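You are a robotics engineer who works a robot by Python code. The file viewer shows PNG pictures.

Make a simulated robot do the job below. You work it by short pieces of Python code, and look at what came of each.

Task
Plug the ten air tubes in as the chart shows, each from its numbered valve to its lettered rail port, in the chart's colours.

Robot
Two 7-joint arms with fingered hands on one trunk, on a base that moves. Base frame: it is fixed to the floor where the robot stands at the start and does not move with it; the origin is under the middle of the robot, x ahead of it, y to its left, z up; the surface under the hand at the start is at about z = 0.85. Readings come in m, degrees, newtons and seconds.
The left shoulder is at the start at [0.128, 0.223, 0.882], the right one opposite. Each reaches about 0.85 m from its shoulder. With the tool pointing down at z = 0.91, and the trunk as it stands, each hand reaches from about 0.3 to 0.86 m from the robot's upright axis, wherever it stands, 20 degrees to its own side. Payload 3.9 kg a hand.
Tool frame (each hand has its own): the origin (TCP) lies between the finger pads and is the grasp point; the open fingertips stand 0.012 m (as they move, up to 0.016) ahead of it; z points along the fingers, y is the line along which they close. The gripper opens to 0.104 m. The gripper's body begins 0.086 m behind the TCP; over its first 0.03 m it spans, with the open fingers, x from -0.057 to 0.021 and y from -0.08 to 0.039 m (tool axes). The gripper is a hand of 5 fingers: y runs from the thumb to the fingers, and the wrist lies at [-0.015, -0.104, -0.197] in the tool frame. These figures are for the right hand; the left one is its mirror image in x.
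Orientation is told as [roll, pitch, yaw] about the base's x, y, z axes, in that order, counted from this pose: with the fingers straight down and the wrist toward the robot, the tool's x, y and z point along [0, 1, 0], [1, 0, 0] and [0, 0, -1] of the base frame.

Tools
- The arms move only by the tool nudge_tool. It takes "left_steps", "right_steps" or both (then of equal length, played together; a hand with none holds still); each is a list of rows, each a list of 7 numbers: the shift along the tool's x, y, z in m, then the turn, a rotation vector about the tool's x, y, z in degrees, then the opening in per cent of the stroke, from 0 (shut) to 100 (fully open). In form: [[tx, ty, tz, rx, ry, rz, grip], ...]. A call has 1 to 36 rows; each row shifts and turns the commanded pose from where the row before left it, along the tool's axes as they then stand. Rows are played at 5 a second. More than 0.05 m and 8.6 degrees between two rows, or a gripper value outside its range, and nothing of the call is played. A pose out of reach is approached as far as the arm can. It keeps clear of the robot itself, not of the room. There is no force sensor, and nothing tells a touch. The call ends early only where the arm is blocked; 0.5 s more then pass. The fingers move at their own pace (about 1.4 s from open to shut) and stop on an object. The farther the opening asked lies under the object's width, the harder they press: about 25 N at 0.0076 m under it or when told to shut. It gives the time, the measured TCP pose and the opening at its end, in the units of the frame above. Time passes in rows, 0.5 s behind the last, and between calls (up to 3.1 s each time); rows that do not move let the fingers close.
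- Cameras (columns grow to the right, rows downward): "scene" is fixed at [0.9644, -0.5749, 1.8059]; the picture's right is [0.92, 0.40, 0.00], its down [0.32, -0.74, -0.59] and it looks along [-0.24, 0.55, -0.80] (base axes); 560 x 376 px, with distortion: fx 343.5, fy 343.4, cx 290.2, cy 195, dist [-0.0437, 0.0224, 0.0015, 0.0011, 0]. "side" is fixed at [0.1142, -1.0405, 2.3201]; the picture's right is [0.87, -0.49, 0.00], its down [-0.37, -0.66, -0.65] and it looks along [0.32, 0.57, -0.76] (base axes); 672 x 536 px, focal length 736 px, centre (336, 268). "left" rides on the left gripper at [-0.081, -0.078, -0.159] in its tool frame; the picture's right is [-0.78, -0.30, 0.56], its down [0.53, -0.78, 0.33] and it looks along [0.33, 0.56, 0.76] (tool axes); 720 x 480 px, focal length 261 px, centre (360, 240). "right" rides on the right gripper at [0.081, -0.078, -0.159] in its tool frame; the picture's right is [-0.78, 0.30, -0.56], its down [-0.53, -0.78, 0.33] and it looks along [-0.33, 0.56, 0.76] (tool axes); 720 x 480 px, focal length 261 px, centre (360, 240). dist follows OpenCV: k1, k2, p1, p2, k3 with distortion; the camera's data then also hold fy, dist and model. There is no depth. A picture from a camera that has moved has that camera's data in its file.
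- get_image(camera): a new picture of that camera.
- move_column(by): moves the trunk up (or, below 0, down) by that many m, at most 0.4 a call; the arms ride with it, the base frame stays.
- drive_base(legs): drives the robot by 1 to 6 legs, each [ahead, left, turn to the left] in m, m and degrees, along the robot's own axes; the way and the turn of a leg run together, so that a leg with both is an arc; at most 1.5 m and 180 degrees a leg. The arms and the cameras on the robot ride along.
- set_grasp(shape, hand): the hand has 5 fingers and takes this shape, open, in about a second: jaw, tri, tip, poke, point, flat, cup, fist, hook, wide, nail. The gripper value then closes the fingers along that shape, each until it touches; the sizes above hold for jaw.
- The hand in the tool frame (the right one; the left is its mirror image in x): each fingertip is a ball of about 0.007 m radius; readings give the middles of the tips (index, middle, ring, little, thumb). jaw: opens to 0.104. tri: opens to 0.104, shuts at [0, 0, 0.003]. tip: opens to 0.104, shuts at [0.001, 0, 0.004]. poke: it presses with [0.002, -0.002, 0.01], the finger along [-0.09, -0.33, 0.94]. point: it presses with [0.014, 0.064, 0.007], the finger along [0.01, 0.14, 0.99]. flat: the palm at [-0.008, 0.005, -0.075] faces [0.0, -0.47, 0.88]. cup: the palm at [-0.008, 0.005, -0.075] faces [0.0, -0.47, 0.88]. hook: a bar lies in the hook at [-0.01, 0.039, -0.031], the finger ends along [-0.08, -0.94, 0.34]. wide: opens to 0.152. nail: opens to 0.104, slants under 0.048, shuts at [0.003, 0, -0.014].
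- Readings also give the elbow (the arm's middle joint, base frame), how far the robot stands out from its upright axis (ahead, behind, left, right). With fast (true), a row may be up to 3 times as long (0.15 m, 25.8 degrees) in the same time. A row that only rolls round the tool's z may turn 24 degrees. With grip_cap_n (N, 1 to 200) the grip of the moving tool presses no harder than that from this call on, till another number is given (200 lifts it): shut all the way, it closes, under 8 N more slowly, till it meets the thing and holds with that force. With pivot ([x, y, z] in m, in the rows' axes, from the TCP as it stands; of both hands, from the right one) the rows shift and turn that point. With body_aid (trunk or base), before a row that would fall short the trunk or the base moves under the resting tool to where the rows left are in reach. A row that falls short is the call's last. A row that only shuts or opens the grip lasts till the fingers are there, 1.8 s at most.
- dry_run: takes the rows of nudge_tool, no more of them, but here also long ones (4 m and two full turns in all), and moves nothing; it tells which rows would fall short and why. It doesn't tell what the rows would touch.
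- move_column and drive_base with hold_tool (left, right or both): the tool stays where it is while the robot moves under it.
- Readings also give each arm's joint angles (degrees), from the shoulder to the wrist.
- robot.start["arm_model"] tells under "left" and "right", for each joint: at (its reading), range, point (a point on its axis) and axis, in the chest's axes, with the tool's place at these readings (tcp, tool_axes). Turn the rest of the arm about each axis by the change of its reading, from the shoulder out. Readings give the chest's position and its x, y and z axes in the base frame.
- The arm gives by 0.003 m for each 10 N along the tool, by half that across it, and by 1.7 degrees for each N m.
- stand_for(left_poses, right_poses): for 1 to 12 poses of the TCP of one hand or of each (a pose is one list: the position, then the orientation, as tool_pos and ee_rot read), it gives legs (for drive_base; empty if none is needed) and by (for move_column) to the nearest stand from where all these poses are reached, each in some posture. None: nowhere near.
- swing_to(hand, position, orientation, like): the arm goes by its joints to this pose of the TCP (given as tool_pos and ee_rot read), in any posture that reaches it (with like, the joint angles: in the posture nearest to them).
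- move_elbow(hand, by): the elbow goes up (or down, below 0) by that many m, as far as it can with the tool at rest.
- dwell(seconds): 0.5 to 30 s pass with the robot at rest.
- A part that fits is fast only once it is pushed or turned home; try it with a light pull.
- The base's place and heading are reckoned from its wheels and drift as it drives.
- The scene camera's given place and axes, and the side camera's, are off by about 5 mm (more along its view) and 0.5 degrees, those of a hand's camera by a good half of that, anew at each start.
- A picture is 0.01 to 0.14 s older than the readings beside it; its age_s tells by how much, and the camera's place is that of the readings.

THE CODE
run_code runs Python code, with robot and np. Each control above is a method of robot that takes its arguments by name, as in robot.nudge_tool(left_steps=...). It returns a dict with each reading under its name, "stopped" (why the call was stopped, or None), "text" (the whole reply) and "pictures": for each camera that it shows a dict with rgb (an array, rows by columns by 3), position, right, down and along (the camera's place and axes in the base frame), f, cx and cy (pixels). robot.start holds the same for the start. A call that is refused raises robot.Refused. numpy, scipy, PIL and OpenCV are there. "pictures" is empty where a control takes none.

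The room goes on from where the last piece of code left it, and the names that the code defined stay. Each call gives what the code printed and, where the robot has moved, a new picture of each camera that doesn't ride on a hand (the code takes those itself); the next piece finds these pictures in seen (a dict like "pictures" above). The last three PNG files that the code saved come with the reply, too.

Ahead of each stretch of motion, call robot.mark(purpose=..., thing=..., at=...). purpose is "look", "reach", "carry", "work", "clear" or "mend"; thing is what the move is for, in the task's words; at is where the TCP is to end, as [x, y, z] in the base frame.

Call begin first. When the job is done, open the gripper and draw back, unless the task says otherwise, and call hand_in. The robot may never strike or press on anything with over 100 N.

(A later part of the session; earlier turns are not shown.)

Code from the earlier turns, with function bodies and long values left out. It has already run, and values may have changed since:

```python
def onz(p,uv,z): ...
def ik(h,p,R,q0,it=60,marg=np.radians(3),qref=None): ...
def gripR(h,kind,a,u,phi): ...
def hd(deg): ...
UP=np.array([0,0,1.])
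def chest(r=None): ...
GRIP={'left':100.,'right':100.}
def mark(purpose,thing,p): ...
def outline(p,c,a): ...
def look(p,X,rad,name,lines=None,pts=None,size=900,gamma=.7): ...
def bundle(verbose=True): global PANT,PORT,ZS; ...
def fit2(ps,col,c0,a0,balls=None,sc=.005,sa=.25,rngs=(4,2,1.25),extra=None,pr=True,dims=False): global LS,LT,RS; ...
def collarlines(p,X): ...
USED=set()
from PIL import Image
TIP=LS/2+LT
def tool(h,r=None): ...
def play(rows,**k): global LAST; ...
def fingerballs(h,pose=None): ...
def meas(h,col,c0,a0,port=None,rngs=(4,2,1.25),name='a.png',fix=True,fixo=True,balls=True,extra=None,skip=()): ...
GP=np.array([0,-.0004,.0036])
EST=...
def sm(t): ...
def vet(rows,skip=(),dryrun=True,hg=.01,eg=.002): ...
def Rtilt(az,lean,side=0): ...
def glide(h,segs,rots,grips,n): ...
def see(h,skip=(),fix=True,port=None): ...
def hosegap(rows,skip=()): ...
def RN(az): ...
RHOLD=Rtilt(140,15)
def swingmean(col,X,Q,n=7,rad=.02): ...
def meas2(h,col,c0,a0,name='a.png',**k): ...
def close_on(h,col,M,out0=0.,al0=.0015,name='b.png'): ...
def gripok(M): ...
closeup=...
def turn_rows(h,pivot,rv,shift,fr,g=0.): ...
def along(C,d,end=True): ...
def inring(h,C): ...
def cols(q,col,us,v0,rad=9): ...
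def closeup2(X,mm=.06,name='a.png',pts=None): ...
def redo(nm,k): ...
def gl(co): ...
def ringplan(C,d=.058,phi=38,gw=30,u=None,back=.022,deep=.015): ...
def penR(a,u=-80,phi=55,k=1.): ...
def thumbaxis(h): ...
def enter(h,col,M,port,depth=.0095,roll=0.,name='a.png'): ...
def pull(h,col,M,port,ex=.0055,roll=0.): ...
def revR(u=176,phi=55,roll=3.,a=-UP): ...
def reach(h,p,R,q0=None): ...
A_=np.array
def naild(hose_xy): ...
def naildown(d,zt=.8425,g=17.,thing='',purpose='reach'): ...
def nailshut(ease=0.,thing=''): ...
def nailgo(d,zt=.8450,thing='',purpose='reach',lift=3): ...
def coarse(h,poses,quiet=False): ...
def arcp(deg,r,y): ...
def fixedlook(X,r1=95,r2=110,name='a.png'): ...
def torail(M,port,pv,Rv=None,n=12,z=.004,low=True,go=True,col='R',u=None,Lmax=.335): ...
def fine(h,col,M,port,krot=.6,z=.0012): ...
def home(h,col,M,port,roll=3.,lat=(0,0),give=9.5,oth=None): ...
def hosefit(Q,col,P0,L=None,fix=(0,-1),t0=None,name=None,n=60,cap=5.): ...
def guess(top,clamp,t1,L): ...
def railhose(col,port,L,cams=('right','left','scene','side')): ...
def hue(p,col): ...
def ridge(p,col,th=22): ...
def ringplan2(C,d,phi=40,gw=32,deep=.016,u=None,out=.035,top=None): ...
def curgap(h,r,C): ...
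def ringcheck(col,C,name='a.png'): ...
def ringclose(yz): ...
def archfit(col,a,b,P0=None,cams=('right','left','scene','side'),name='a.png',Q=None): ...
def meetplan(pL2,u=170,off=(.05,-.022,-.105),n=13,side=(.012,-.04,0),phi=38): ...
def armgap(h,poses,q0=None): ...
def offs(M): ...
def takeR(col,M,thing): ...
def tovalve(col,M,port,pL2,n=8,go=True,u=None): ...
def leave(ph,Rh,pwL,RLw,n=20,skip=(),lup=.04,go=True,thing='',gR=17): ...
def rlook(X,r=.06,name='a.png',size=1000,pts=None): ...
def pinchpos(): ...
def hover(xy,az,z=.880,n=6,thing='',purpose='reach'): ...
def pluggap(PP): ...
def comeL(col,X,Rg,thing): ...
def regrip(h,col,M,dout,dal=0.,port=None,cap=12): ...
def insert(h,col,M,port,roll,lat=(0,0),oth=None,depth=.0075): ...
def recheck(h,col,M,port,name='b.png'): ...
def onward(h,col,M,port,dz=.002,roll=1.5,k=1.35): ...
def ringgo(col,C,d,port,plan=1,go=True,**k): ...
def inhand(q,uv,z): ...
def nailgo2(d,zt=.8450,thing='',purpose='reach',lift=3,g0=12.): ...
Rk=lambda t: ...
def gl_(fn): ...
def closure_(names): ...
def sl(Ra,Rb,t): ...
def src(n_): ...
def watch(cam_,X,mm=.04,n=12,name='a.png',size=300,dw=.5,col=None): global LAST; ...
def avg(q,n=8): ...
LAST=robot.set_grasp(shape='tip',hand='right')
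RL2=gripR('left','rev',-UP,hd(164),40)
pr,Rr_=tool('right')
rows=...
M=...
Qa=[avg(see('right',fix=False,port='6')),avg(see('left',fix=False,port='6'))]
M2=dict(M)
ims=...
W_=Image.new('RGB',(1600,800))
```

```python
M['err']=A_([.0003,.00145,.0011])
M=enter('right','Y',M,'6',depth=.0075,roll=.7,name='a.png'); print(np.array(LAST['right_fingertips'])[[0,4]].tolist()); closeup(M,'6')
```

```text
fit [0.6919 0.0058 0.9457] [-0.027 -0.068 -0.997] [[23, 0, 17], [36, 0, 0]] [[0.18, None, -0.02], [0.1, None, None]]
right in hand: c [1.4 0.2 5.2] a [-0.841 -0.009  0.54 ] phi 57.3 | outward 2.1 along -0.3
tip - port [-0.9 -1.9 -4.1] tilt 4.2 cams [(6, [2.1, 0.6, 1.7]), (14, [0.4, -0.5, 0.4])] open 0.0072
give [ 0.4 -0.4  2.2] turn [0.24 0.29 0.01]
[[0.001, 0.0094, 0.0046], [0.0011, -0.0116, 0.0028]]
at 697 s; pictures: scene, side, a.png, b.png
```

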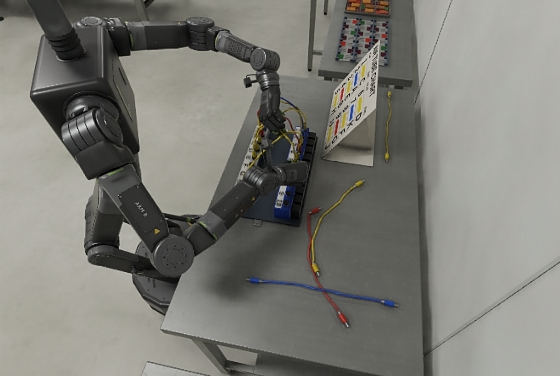

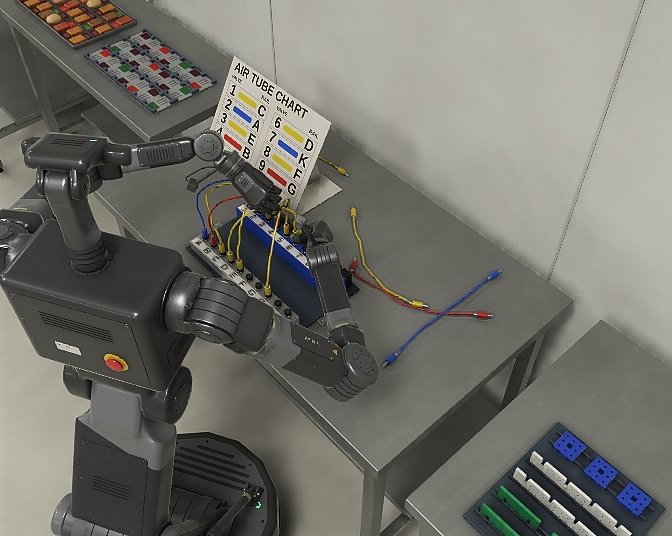

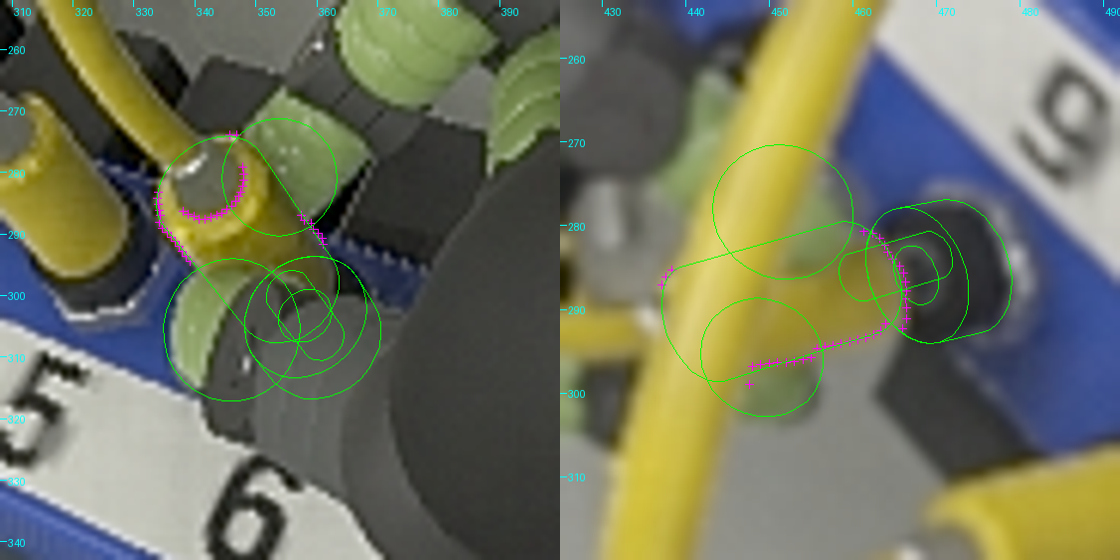

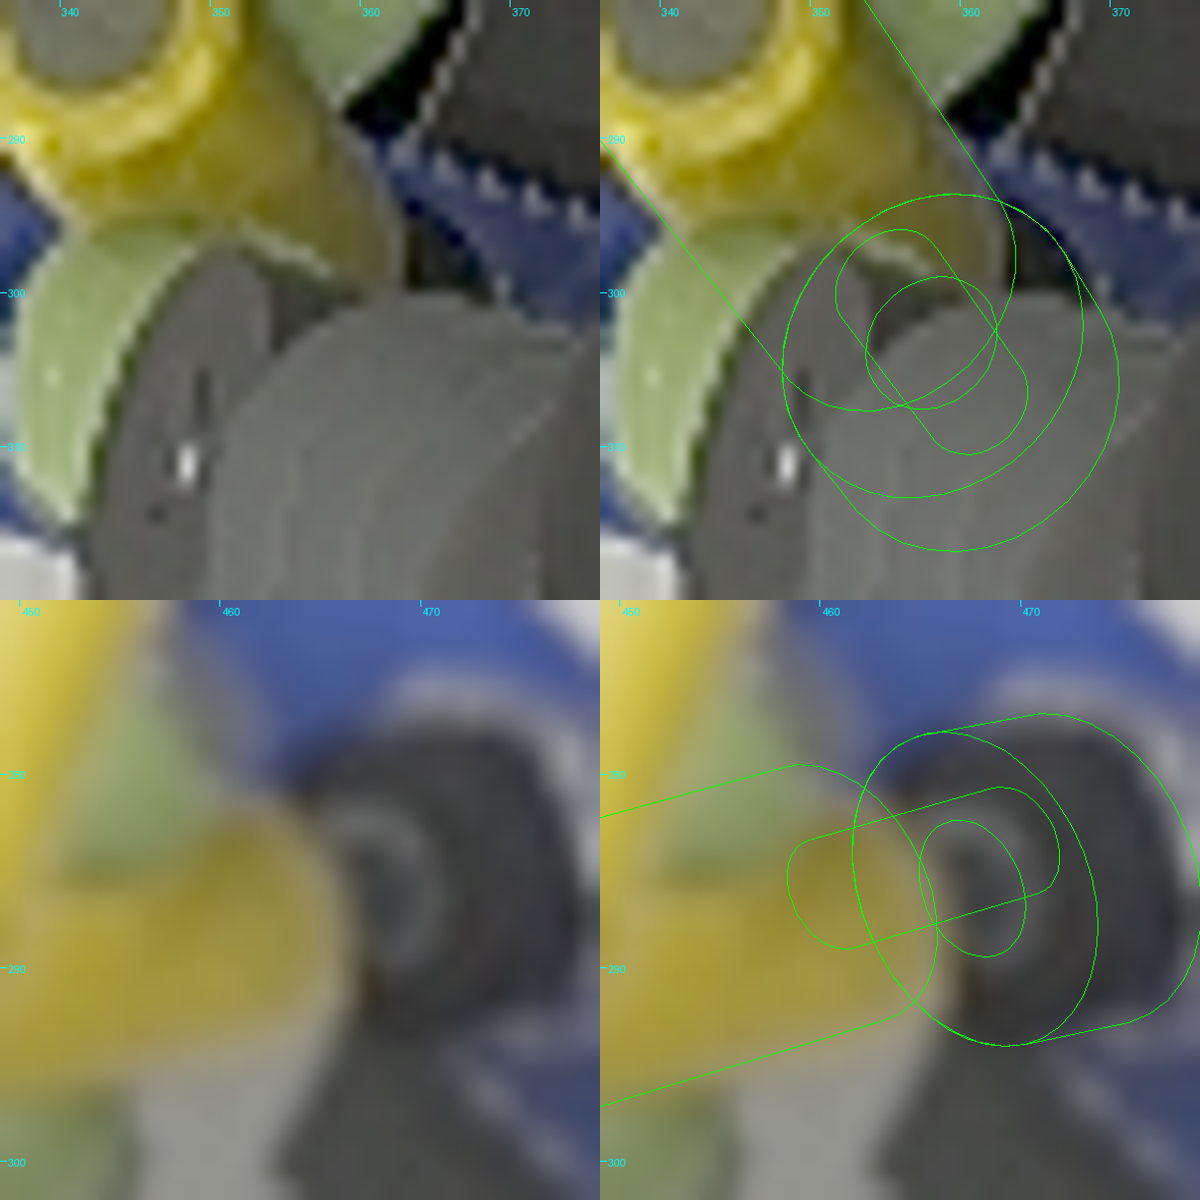

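```python
M=home('right','Y',M,'6',roll=4.3,lat=(-.0002,.0012),oth=None); print(np.array(LAST['right_fingertips'])[[0,4]].tolist())
```

```text
push 16.0
hands gap 0.057
fit [0.6927 0.0072 0.9369] [-0.038 -0.041 -0.998] [[39, 0, 17], [37, 0, 4]] [[0.1, None, -0.23], [0.14, None, -0.32]]
right in hand: c [3.5 0.7 5. ] a [-0.824 -0.099  0.557] phi 55.9 | outward 3.1 along -2.2
tip - port [ -0.4   0.2 -12.9] tilt 3.2 cams [(7, [2.7, 1.2, 1.8]), (14, [0.1, -0.6, 0.6])] open 0.0064
give [ 1.2 -1.4  7.5] turn [ 0.58 -0.16  0.06]
[[0.001, 0.0094, 0.0046], [0.0034, -0.0109, 0.0033]]
at 698 s; pictures: scene, side, b.png
```

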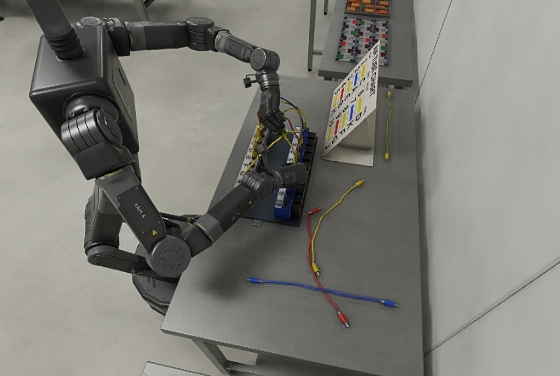

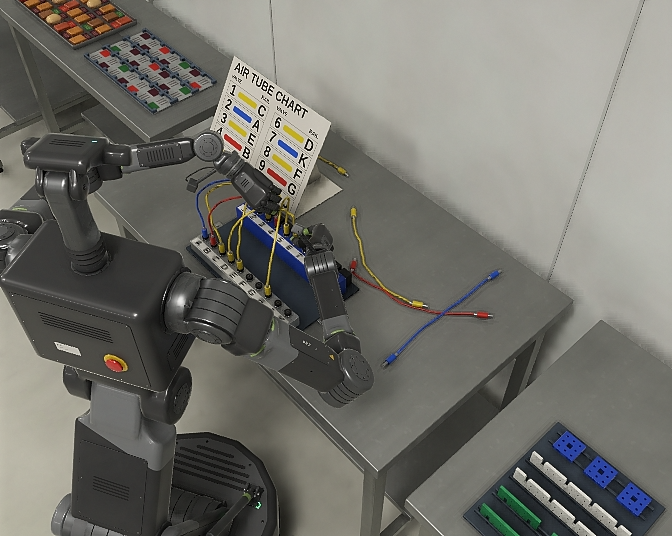

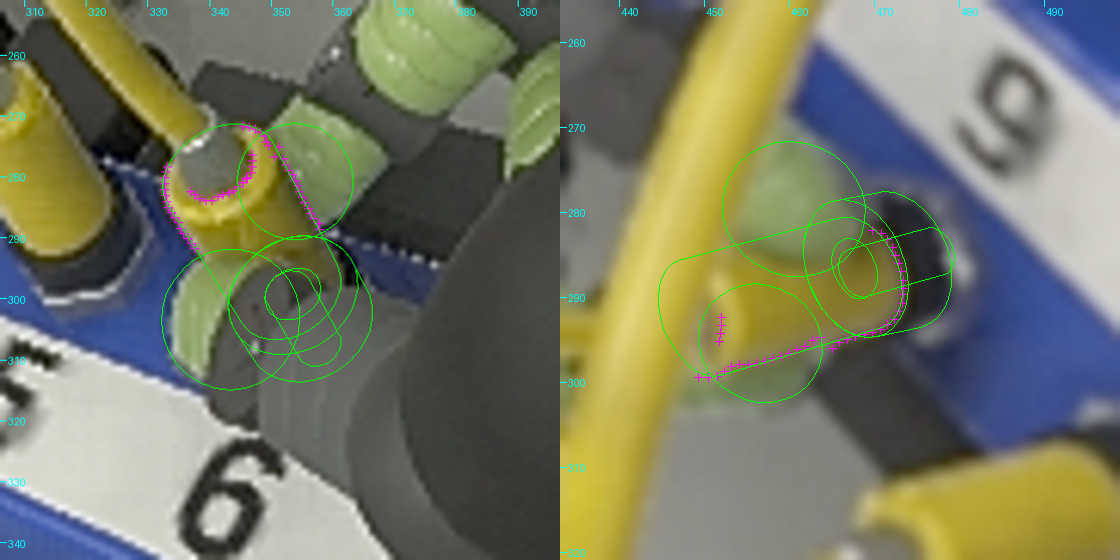

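```python
M=pull('right','Y',M,'6',roll=-5,ex=.005)
```

```text
fit [0.6922 0.0071 0.9369] [-0.037 -0.03  -0.999] [[24, 0, 17], [40, 0, 6]] [[0.03, None, -0.2], [0.08, None, -0.6]]
right in hand: c [0.8 0.5 5.9] a [-0.817 -0.     0.577] phi 54.8 | outward 2.4 along 0.7
tip - port [ -0.9   0.3 -12.9] tilt 2.7 cams [(6, [2.4, 0.9, 1.6]), (14, [0.4, -1.2, -1.0])] open 0.0058
give [ 0.7 -0.6 -2.2] turn [-0.07  0.21 -0.16]
at 699 s; pictures: scene, side, c.png
```

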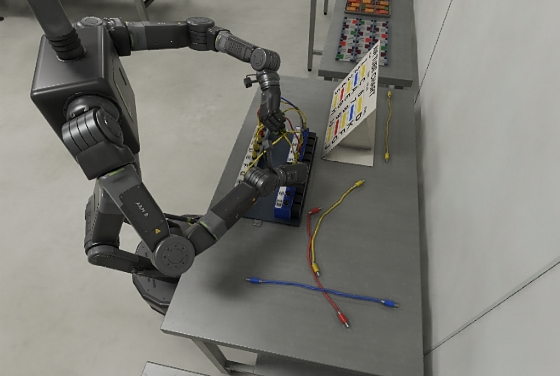

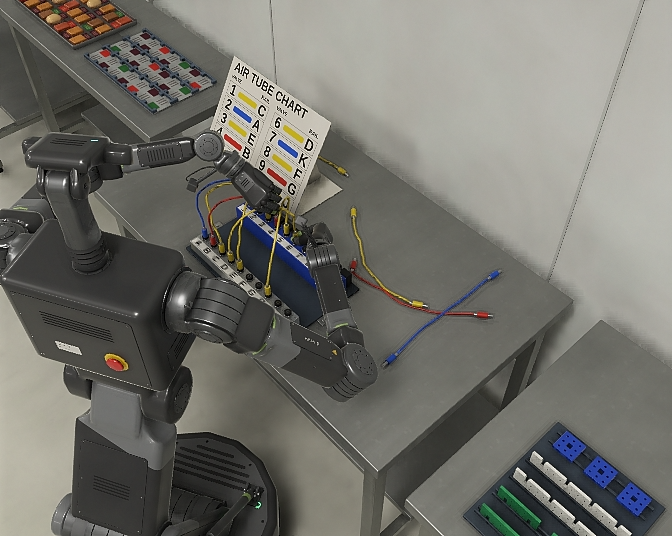

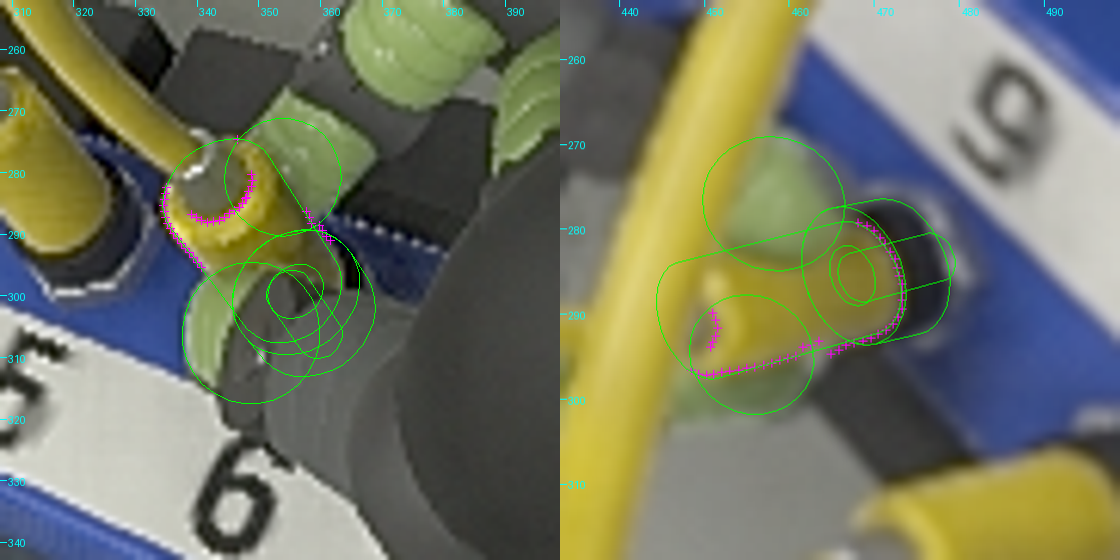

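```python
USED.add('6')
Qf=fixedlook(A_([.70,-.39,.855]),r1=40,r2=45)
for uv in [(254.5,280.5),(262,281.5),(270,282),(280,283),(290,284)]: print(onz(Qf[0],A_(uv,float),.856).round(4))
RLw=revR(177); XP=A_([.52,-.146,.995]); pwL=XP-RLw@GP-RLw[:,2]*.048
rows,ok=leave(A_([.675,-.39,.897]),RN(8),pwL,RLw,skip=('6',),go=False,n=22)
print(coarse('right',[(A_([.675,-.39,.897]),RN(8)),(A_([.675,-.39,.845]),RN(8))]))
```

```text
[ 0.6449 -0.3911  0.856 ]
[ 0.6671 -0.3899  0.856 ]
[ 0.6903 -0.3869  0.856 ]
[ 0.7195 -0.3844  0.856 ]
[ 0.7486 -0.3819  0.856 ]
22 rows; hands gap 0.058 at 0 env {'right': (0.012, 0), 'left': (0.097, 0)}
  right margin 2.0 joint 6 jump 7.0 min|q6| 34.0 err 0.0001 end [8, 64, -21, 106, 34, -113, 131] row max 0.03 6.4
  left margin 16.0 joint 4 jump 12.0 min|q6| 34.0 err 0.0001 end [62, 10, -95, 125, 15, -49, -11] row max 0.023 1.8
  hoses {'right': (0.036, 0, '5'), 'left': (0.003, 0, '5')}
  left later 0.049 arm (0.238, 0.101) (0.102, 0.107)
['every row is in reach']
(True, 'every row is in reach')
at 699 s; pictures: scene, side, a.png
```

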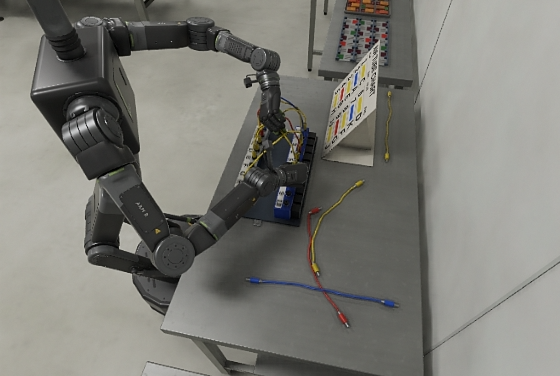

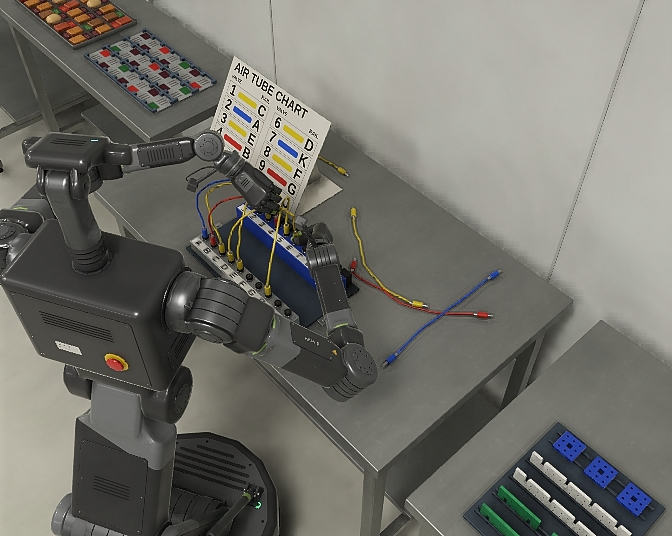

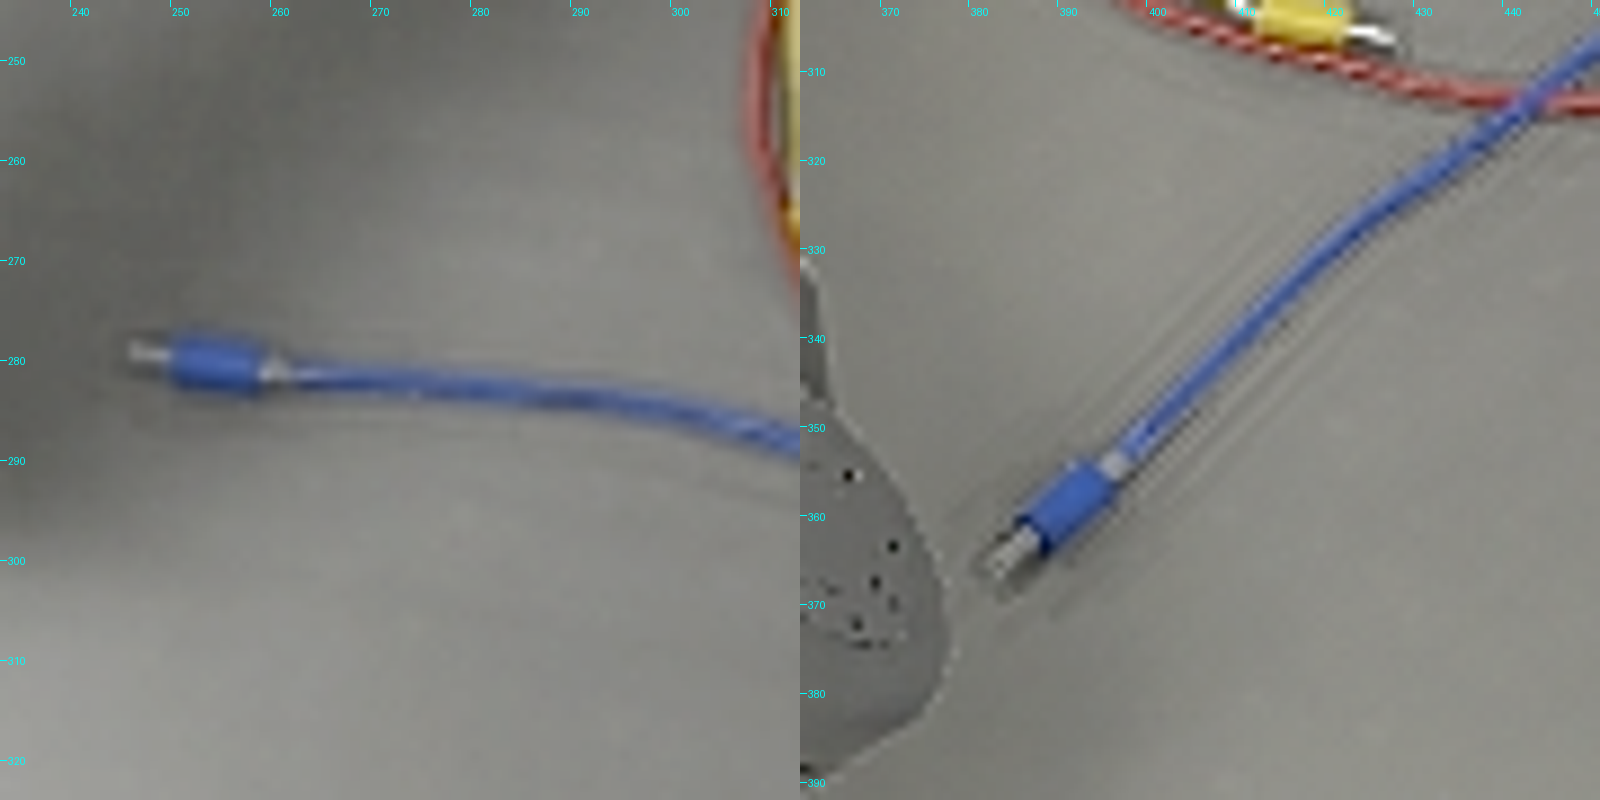

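```python
def qpath(h,poses,q0=None,nsub=4):
    ch_=chest(); q_=np.radians(LAST[h+'_joint angles']) if q0 is None else np.radians(q0); pa,Ra=poses[0]; out=[]
    for pb,Rb in poses[1:]:
        for t_ in np.arange(1,nsub+1)/nsub: q_,e_=ik(h,ch_[1].T@(pa+(pb-pa)*t_-ch_[0]),ch_[1].T@sl(Ra,Rb,t_),q_,marg=np.radians(1))
        out.append(np.r_[np.degrees(q_).round(),round(e_*1e3,1)]); pa,Ra=pb,Rb
    return np.array(out)
for az_ in (10,22):
    Ps=[(A_([.72,-.25,1.0]),Rtilt(65,30)),(A_([.675,-.39,.897]),RN(az_)),(A_([.675,-.39,.845]),RN(az_)),(A_([.685,-.39,.92]),Rtilt(az_+6,-5)),(A_([.74,-.39,1.04]),Rtilt(42,-10)),(A_([.82,-.385,1.15]),Rtilt(65,-5)),(A_([.84,-.37,1.235]),Rtilt(90,5)),(A_([.72,-.30,1.28]),Rtilt(120,15)),(A_([.567,-.198,1.29]),RHOLD)]
    print(qpath('right',[tool('right')]+Ps)); print(coarse('right',Ps,quiet=True))
```

```text
[[ -17.    72.     6.   126.    29.   -65.   106.     0.2]
 [   5.    61.   -16.   107.    30.  -114.   126.     0.1]
 [   4.    57.   -20.   101.    25.  -108.   127.     0. ]
 [  13.    66.   -23.   106.    36.  -114.   120.     0. ]
 [  30.    73.   -24.   106.    39.  -113.    86.     0. ]
 [  50.    70.   -23.    93.    41.  -104.    52.     0. ]
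 [  63.    68.   -18.    82.    55.   -98.    24.     0. ]
 [  55.    72.    -4.    96.    86.  -104.    19.     0. ]
 [  63.    65.    -5.   121.   104.  -108.    37.     0. ]]
(True, 'every row is in reach')
[[ -17.    72.     6.   126.    29.   -65.   106.     0.2]
 [  -1.    65.   -14.   111.    29.  -106.   119.     0.1]
 [  -1.    60.   -19.   105.    24.  -101.   120.     0. ]
 [   5.    66.   -16.   110.    32.  -109.   110.     0. ]
 [  29.    71.   -21.   106.    38.  -114.    84.     0. ]
 [  49.    69.   -21.    93.    40.  -104.    51.     0. ]
 [  63.    68.   -16.    82.    54.   -99.    23.     0. ]
 [  55.    71.    -2.    96.    85.  -106.    19.     0. ]
 [  62.    63.    -3.   121.   103.  -110.    37.     0. ]]
(True, 'every row is in reach')
at 699 s; pictures: scene, side
```

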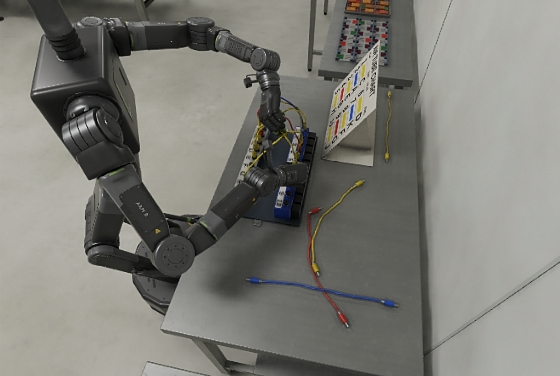

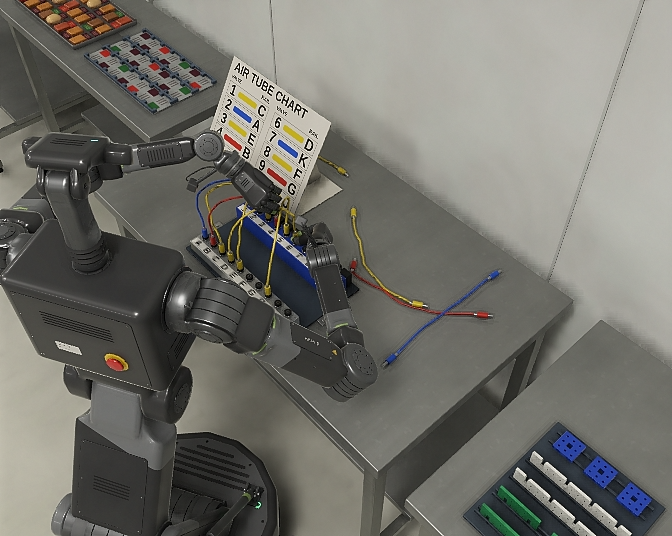

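```python
mark('clear','yellow tube in valve 6',tool('right')[0])
LAST=robot.set_grasp(shape='nail',hand='right'); GRIP['right']=100; EST['right']=None; EST['left']=None
RLw=revR(177); XP=A_([.518,-.146,.978]); pwL=XP-RLw@GP-RLw[:,2]*.052
rows,ok=leave(A_([.676,-.389,.893]),RN(17),pwL,RLw,skip=('6',),n=22,thing='blue tube for 7 to K',lup=.045)
q=rlook(A_([.675,-.389,.855]),r=.06)
```

```text
22 rows; hands gap 0.058 at 0 env {'right': (0.011, 0), 'left': (0.091, 21)}
  right margin 8.0 joint 6 jump 15.0 min|q6| 34.0 err 0.0002 end [5, 66, -22, 109, 33, -107, 126] row max 0.03 5.9
  left margin 15.0 joint 4 jump 12.0 min|q6| 34.0 err 0.0001 end [61, 11, -97, 125, 12, -48, -10] row max 0.026 1.9
  hoses {'right': (0.038, 2, '5'), 'left': (0.002, 0, '5')}
  left later 0.052 arm (0.237, 0.1) (0.1, 0.107)
left: p [ 0.4706 -0.1429  1.0115] open 0.0451 q [59.1, 11.2, -95.9, 125.1, 12.0, -48.7, -13.0] elbow [0.272 0.274 1.102]
right: p [ 0.6746 -0.3891  0.8934] open 0.019 q [4.0, 65.6, -19.8, 109.7, 32.1, -107.8, 125.6] elbow [ 0.445 -0.532  1.13 ]
t 706.2 stopped None chest z 1.2674
0 [0. 0. 0.]
at 706 s; pictures: scene, side, a.png
```

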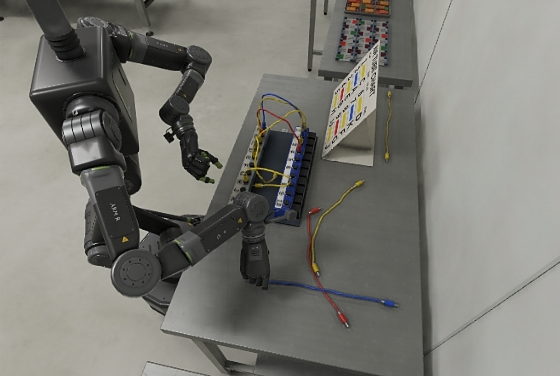

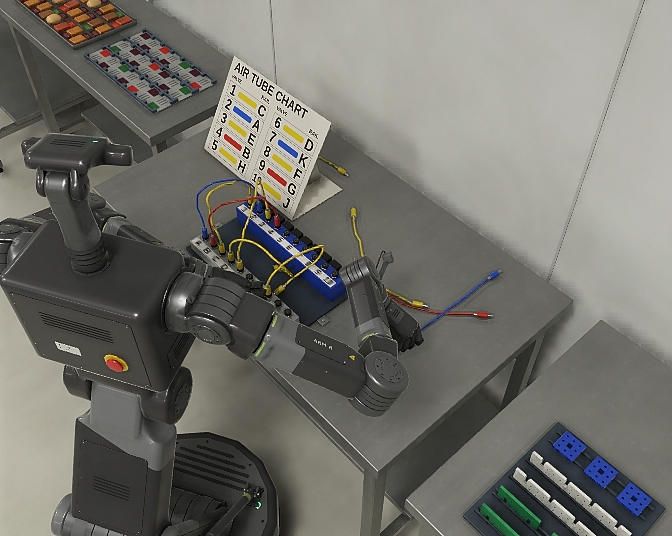

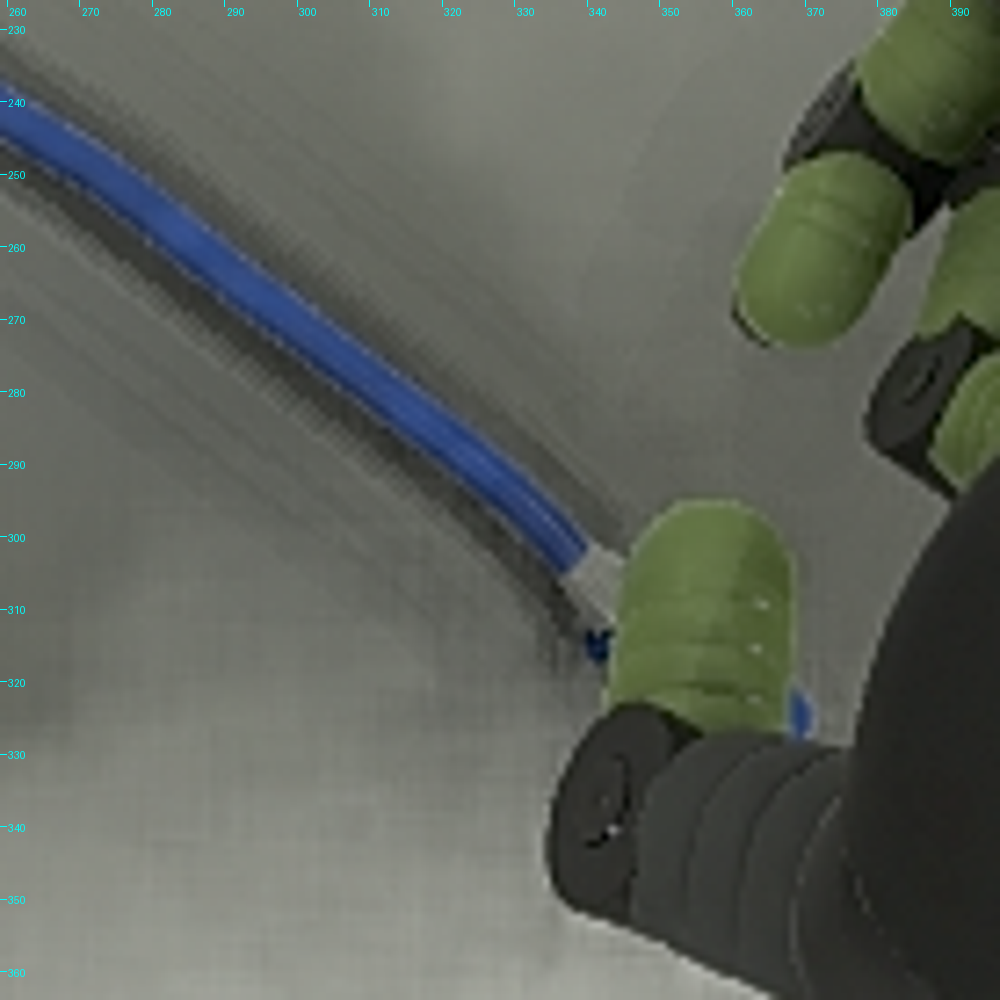

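```python
Qf=fixedlook(A_([.62,-.01,.95]),r1=55,r2=70,name='a.png'); qL=see('left',fix=False); Image.fromarray(qL['rgb']).resize((1440,960),Image.BICUBIC).save('b.png')
```

```text
at 706 s; pictures: a.png, b.png
```

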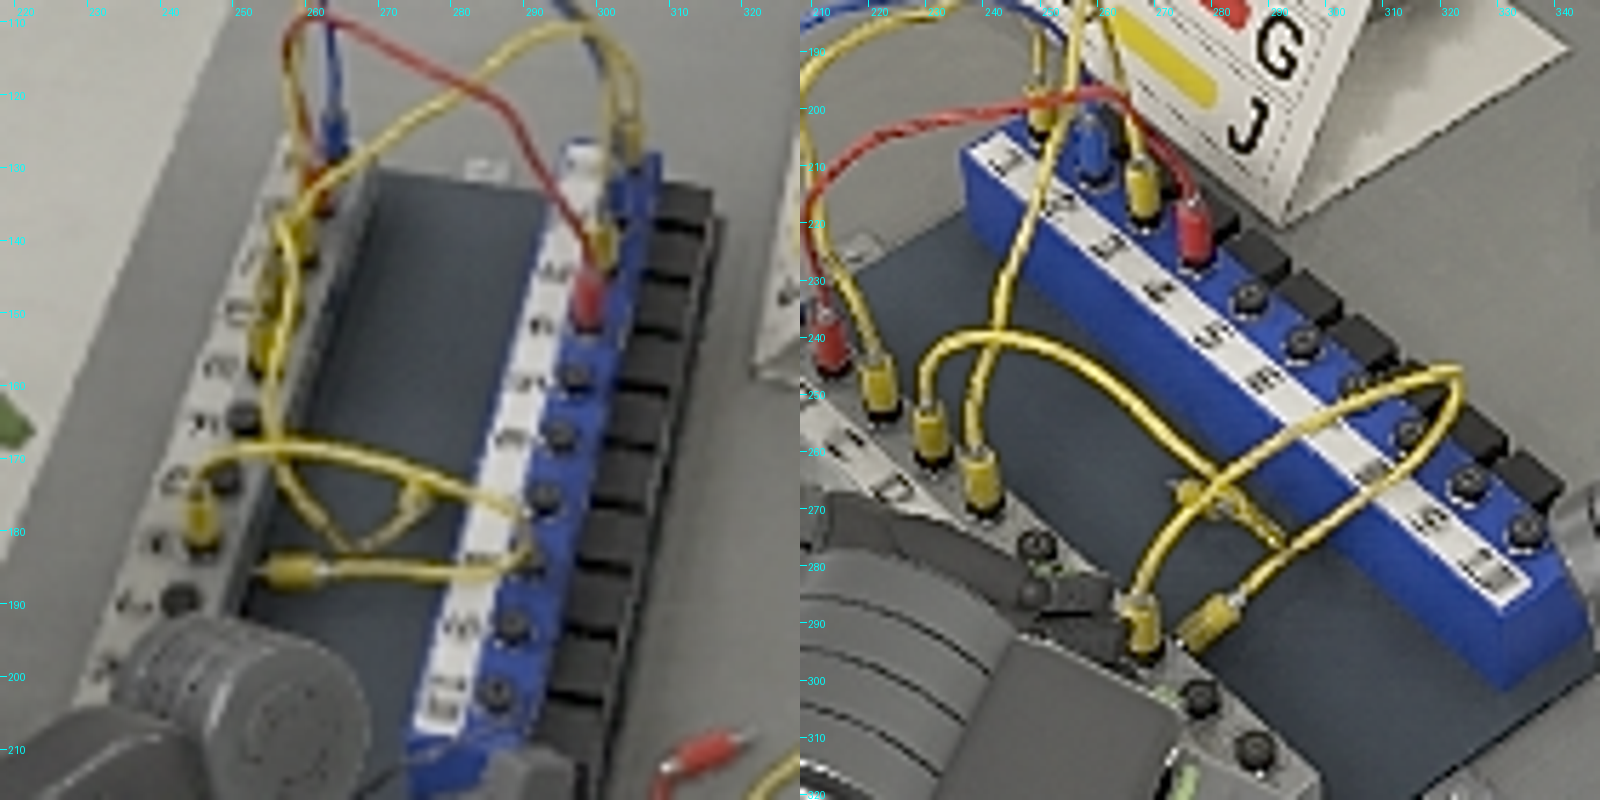

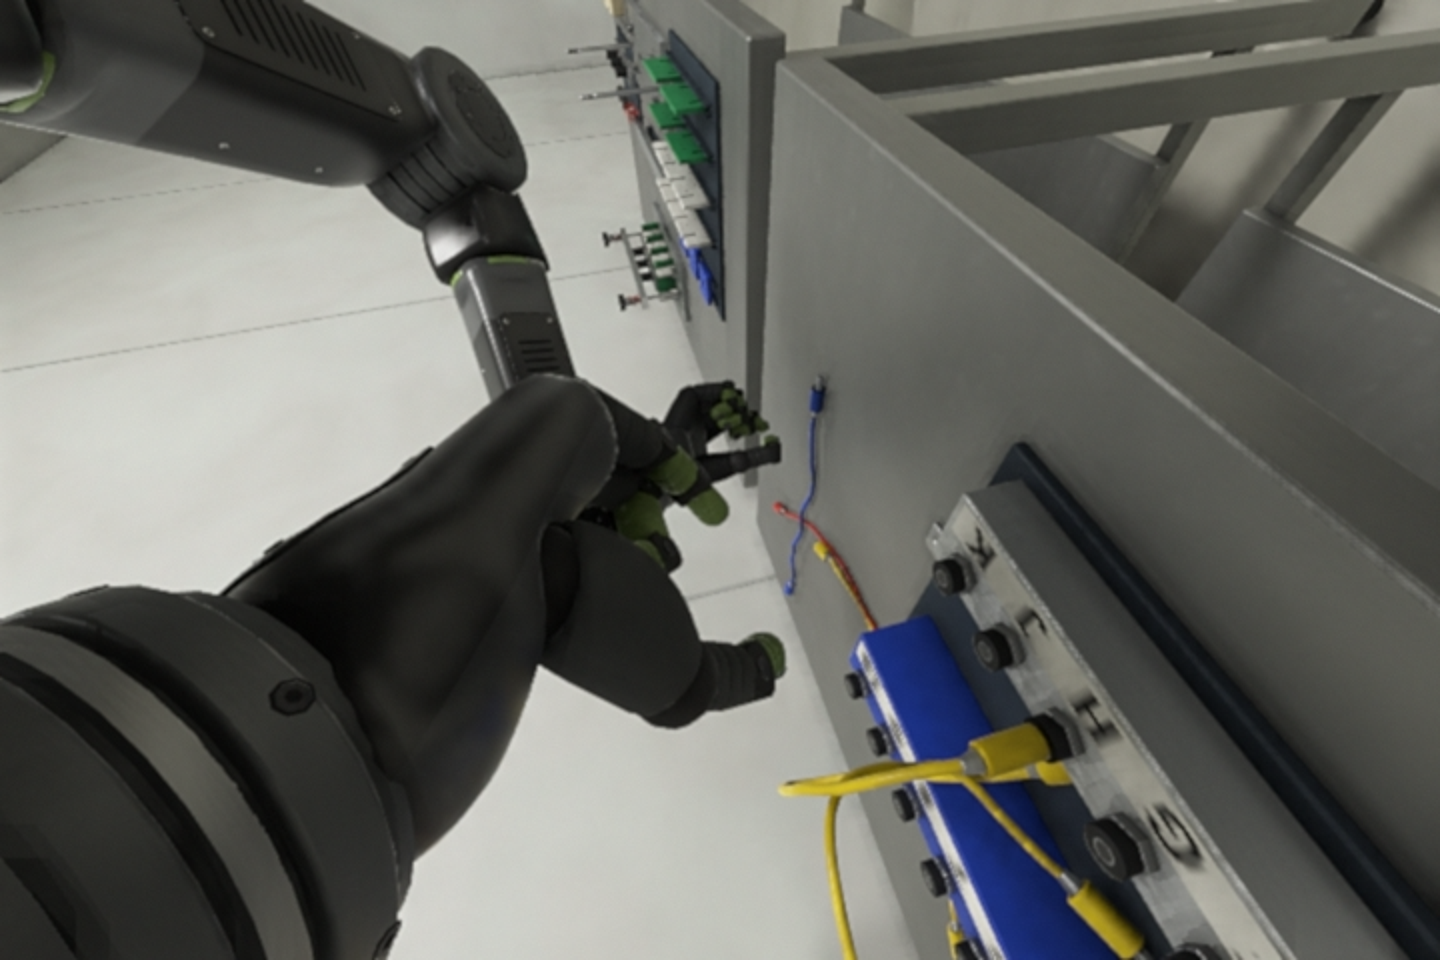

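```python
USED-= {'5','6'}
Qold=M['Q']; rows_old=rows
W_=Image.new('RGB',(1440,1920)); [W_.paste(Image.fromarray(q_['rgb']).resize((1440,960),Image.BICUBIC),(0,960*j)) for j,q_ in enumerate(Qold)]; W_.save('a.png')
src('handballs'); src('armpts'); src('armgap'); src('hosefit'); src('guess'); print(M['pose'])
```

```text
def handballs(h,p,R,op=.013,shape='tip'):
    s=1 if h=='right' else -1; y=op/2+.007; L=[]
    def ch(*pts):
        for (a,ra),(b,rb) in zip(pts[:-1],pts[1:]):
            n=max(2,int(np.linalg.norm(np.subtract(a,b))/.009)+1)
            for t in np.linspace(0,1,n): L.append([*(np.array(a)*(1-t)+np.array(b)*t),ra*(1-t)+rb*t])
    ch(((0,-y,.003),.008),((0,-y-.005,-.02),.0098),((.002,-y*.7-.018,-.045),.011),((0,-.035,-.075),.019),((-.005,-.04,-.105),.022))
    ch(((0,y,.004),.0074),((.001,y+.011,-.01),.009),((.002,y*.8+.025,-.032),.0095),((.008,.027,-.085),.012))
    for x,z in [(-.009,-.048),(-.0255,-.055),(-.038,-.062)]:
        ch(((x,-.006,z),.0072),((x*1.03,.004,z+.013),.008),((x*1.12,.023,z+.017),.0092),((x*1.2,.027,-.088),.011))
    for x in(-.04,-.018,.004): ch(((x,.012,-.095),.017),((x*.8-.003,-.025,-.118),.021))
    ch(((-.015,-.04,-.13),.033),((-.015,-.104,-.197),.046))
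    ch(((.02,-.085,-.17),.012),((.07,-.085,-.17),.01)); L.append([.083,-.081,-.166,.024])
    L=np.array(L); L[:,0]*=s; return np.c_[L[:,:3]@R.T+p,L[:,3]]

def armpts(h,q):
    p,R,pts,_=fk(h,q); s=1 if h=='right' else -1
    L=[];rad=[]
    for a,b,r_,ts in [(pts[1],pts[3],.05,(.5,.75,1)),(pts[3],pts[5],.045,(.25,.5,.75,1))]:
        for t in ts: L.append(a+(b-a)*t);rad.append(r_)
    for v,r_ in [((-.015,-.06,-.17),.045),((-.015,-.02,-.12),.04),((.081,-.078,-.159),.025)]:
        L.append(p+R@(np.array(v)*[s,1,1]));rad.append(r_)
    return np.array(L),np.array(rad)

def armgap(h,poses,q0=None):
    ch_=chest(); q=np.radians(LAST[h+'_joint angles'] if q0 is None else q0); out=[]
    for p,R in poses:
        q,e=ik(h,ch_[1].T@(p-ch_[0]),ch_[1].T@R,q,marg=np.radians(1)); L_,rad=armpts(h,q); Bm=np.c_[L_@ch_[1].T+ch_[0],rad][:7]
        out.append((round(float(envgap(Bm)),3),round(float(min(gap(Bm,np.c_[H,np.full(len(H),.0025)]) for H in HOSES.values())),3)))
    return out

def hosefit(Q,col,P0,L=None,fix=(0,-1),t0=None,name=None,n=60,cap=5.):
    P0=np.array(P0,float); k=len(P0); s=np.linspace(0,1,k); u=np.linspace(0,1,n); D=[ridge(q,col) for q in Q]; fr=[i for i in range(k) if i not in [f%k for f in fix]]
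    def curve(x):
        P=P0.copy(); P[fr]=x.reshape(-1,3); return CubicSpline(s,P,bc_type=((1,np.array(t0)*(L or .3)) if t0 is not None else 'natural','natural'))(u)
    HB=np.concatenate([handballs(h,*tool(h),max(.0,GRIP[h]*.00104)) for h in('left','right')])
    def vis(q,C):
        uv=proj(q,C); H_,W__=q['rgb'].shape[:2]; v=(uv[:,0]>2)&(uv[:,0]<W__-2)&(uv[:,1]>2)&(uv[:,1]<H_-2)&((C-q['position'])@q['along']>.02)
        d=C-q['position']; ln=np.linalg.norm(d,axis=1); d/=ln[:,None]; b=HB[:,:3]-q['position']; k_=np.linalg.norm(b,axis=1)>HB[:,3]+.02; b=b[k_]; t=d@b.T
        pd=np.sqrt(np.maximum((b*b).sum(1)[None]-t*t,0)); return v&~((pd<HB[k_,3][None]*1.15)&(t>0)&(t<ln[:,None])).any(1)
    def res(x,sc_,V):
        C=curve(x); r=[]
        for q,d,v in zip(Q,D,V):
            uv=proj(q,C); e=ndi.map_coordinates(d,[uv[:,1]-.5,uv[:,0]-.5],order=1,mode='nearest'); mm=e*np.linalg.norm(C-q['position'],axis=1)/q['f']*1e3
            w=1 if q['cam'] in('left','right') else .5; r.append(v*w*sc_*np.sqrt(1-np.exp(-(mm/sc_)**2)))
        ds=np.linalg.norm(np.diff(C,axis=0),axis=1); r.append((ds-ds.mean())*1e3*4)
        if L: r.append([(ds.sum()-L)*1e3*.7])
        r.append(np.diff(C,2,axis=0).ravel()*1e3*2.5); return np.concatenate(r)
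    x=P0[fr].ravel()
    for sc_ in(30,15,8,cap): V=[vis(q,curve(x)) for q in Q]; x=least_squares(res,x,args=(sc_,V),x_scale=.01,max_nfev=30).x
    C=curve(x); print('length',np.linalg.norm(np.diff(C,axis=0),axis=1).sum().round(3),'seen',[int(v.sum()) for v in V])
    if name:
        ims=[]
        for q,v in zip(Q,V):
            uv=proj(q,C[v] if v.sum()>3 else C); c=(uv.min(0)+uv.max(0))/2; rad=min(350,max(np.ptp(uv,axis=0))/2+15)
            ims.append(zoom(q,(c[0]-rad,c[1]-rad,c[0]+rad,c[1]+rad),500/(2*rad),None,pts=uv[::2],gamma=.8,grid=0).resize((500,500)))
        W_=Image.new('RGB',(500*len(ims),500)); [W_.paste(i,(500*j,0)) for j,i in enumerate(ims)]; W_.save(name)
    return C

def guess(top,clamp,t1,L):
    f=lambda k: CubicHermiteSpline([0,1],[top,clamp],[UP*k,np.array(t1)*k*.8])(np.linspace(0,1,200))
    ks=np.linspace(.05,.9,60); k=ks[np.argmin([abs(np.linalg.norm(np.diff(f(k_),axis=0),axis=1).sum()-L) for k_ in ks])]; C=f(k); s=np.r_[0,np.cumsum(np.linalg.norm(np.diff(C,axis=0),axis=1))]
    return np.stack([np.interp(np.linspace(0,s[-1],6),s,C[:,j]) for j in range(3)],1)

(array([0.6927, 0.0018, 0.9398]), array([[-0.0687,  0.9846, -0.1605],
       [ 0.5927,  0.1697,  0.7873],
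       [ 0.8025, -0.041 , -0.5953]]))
at 706 s; pictures: a.png
```

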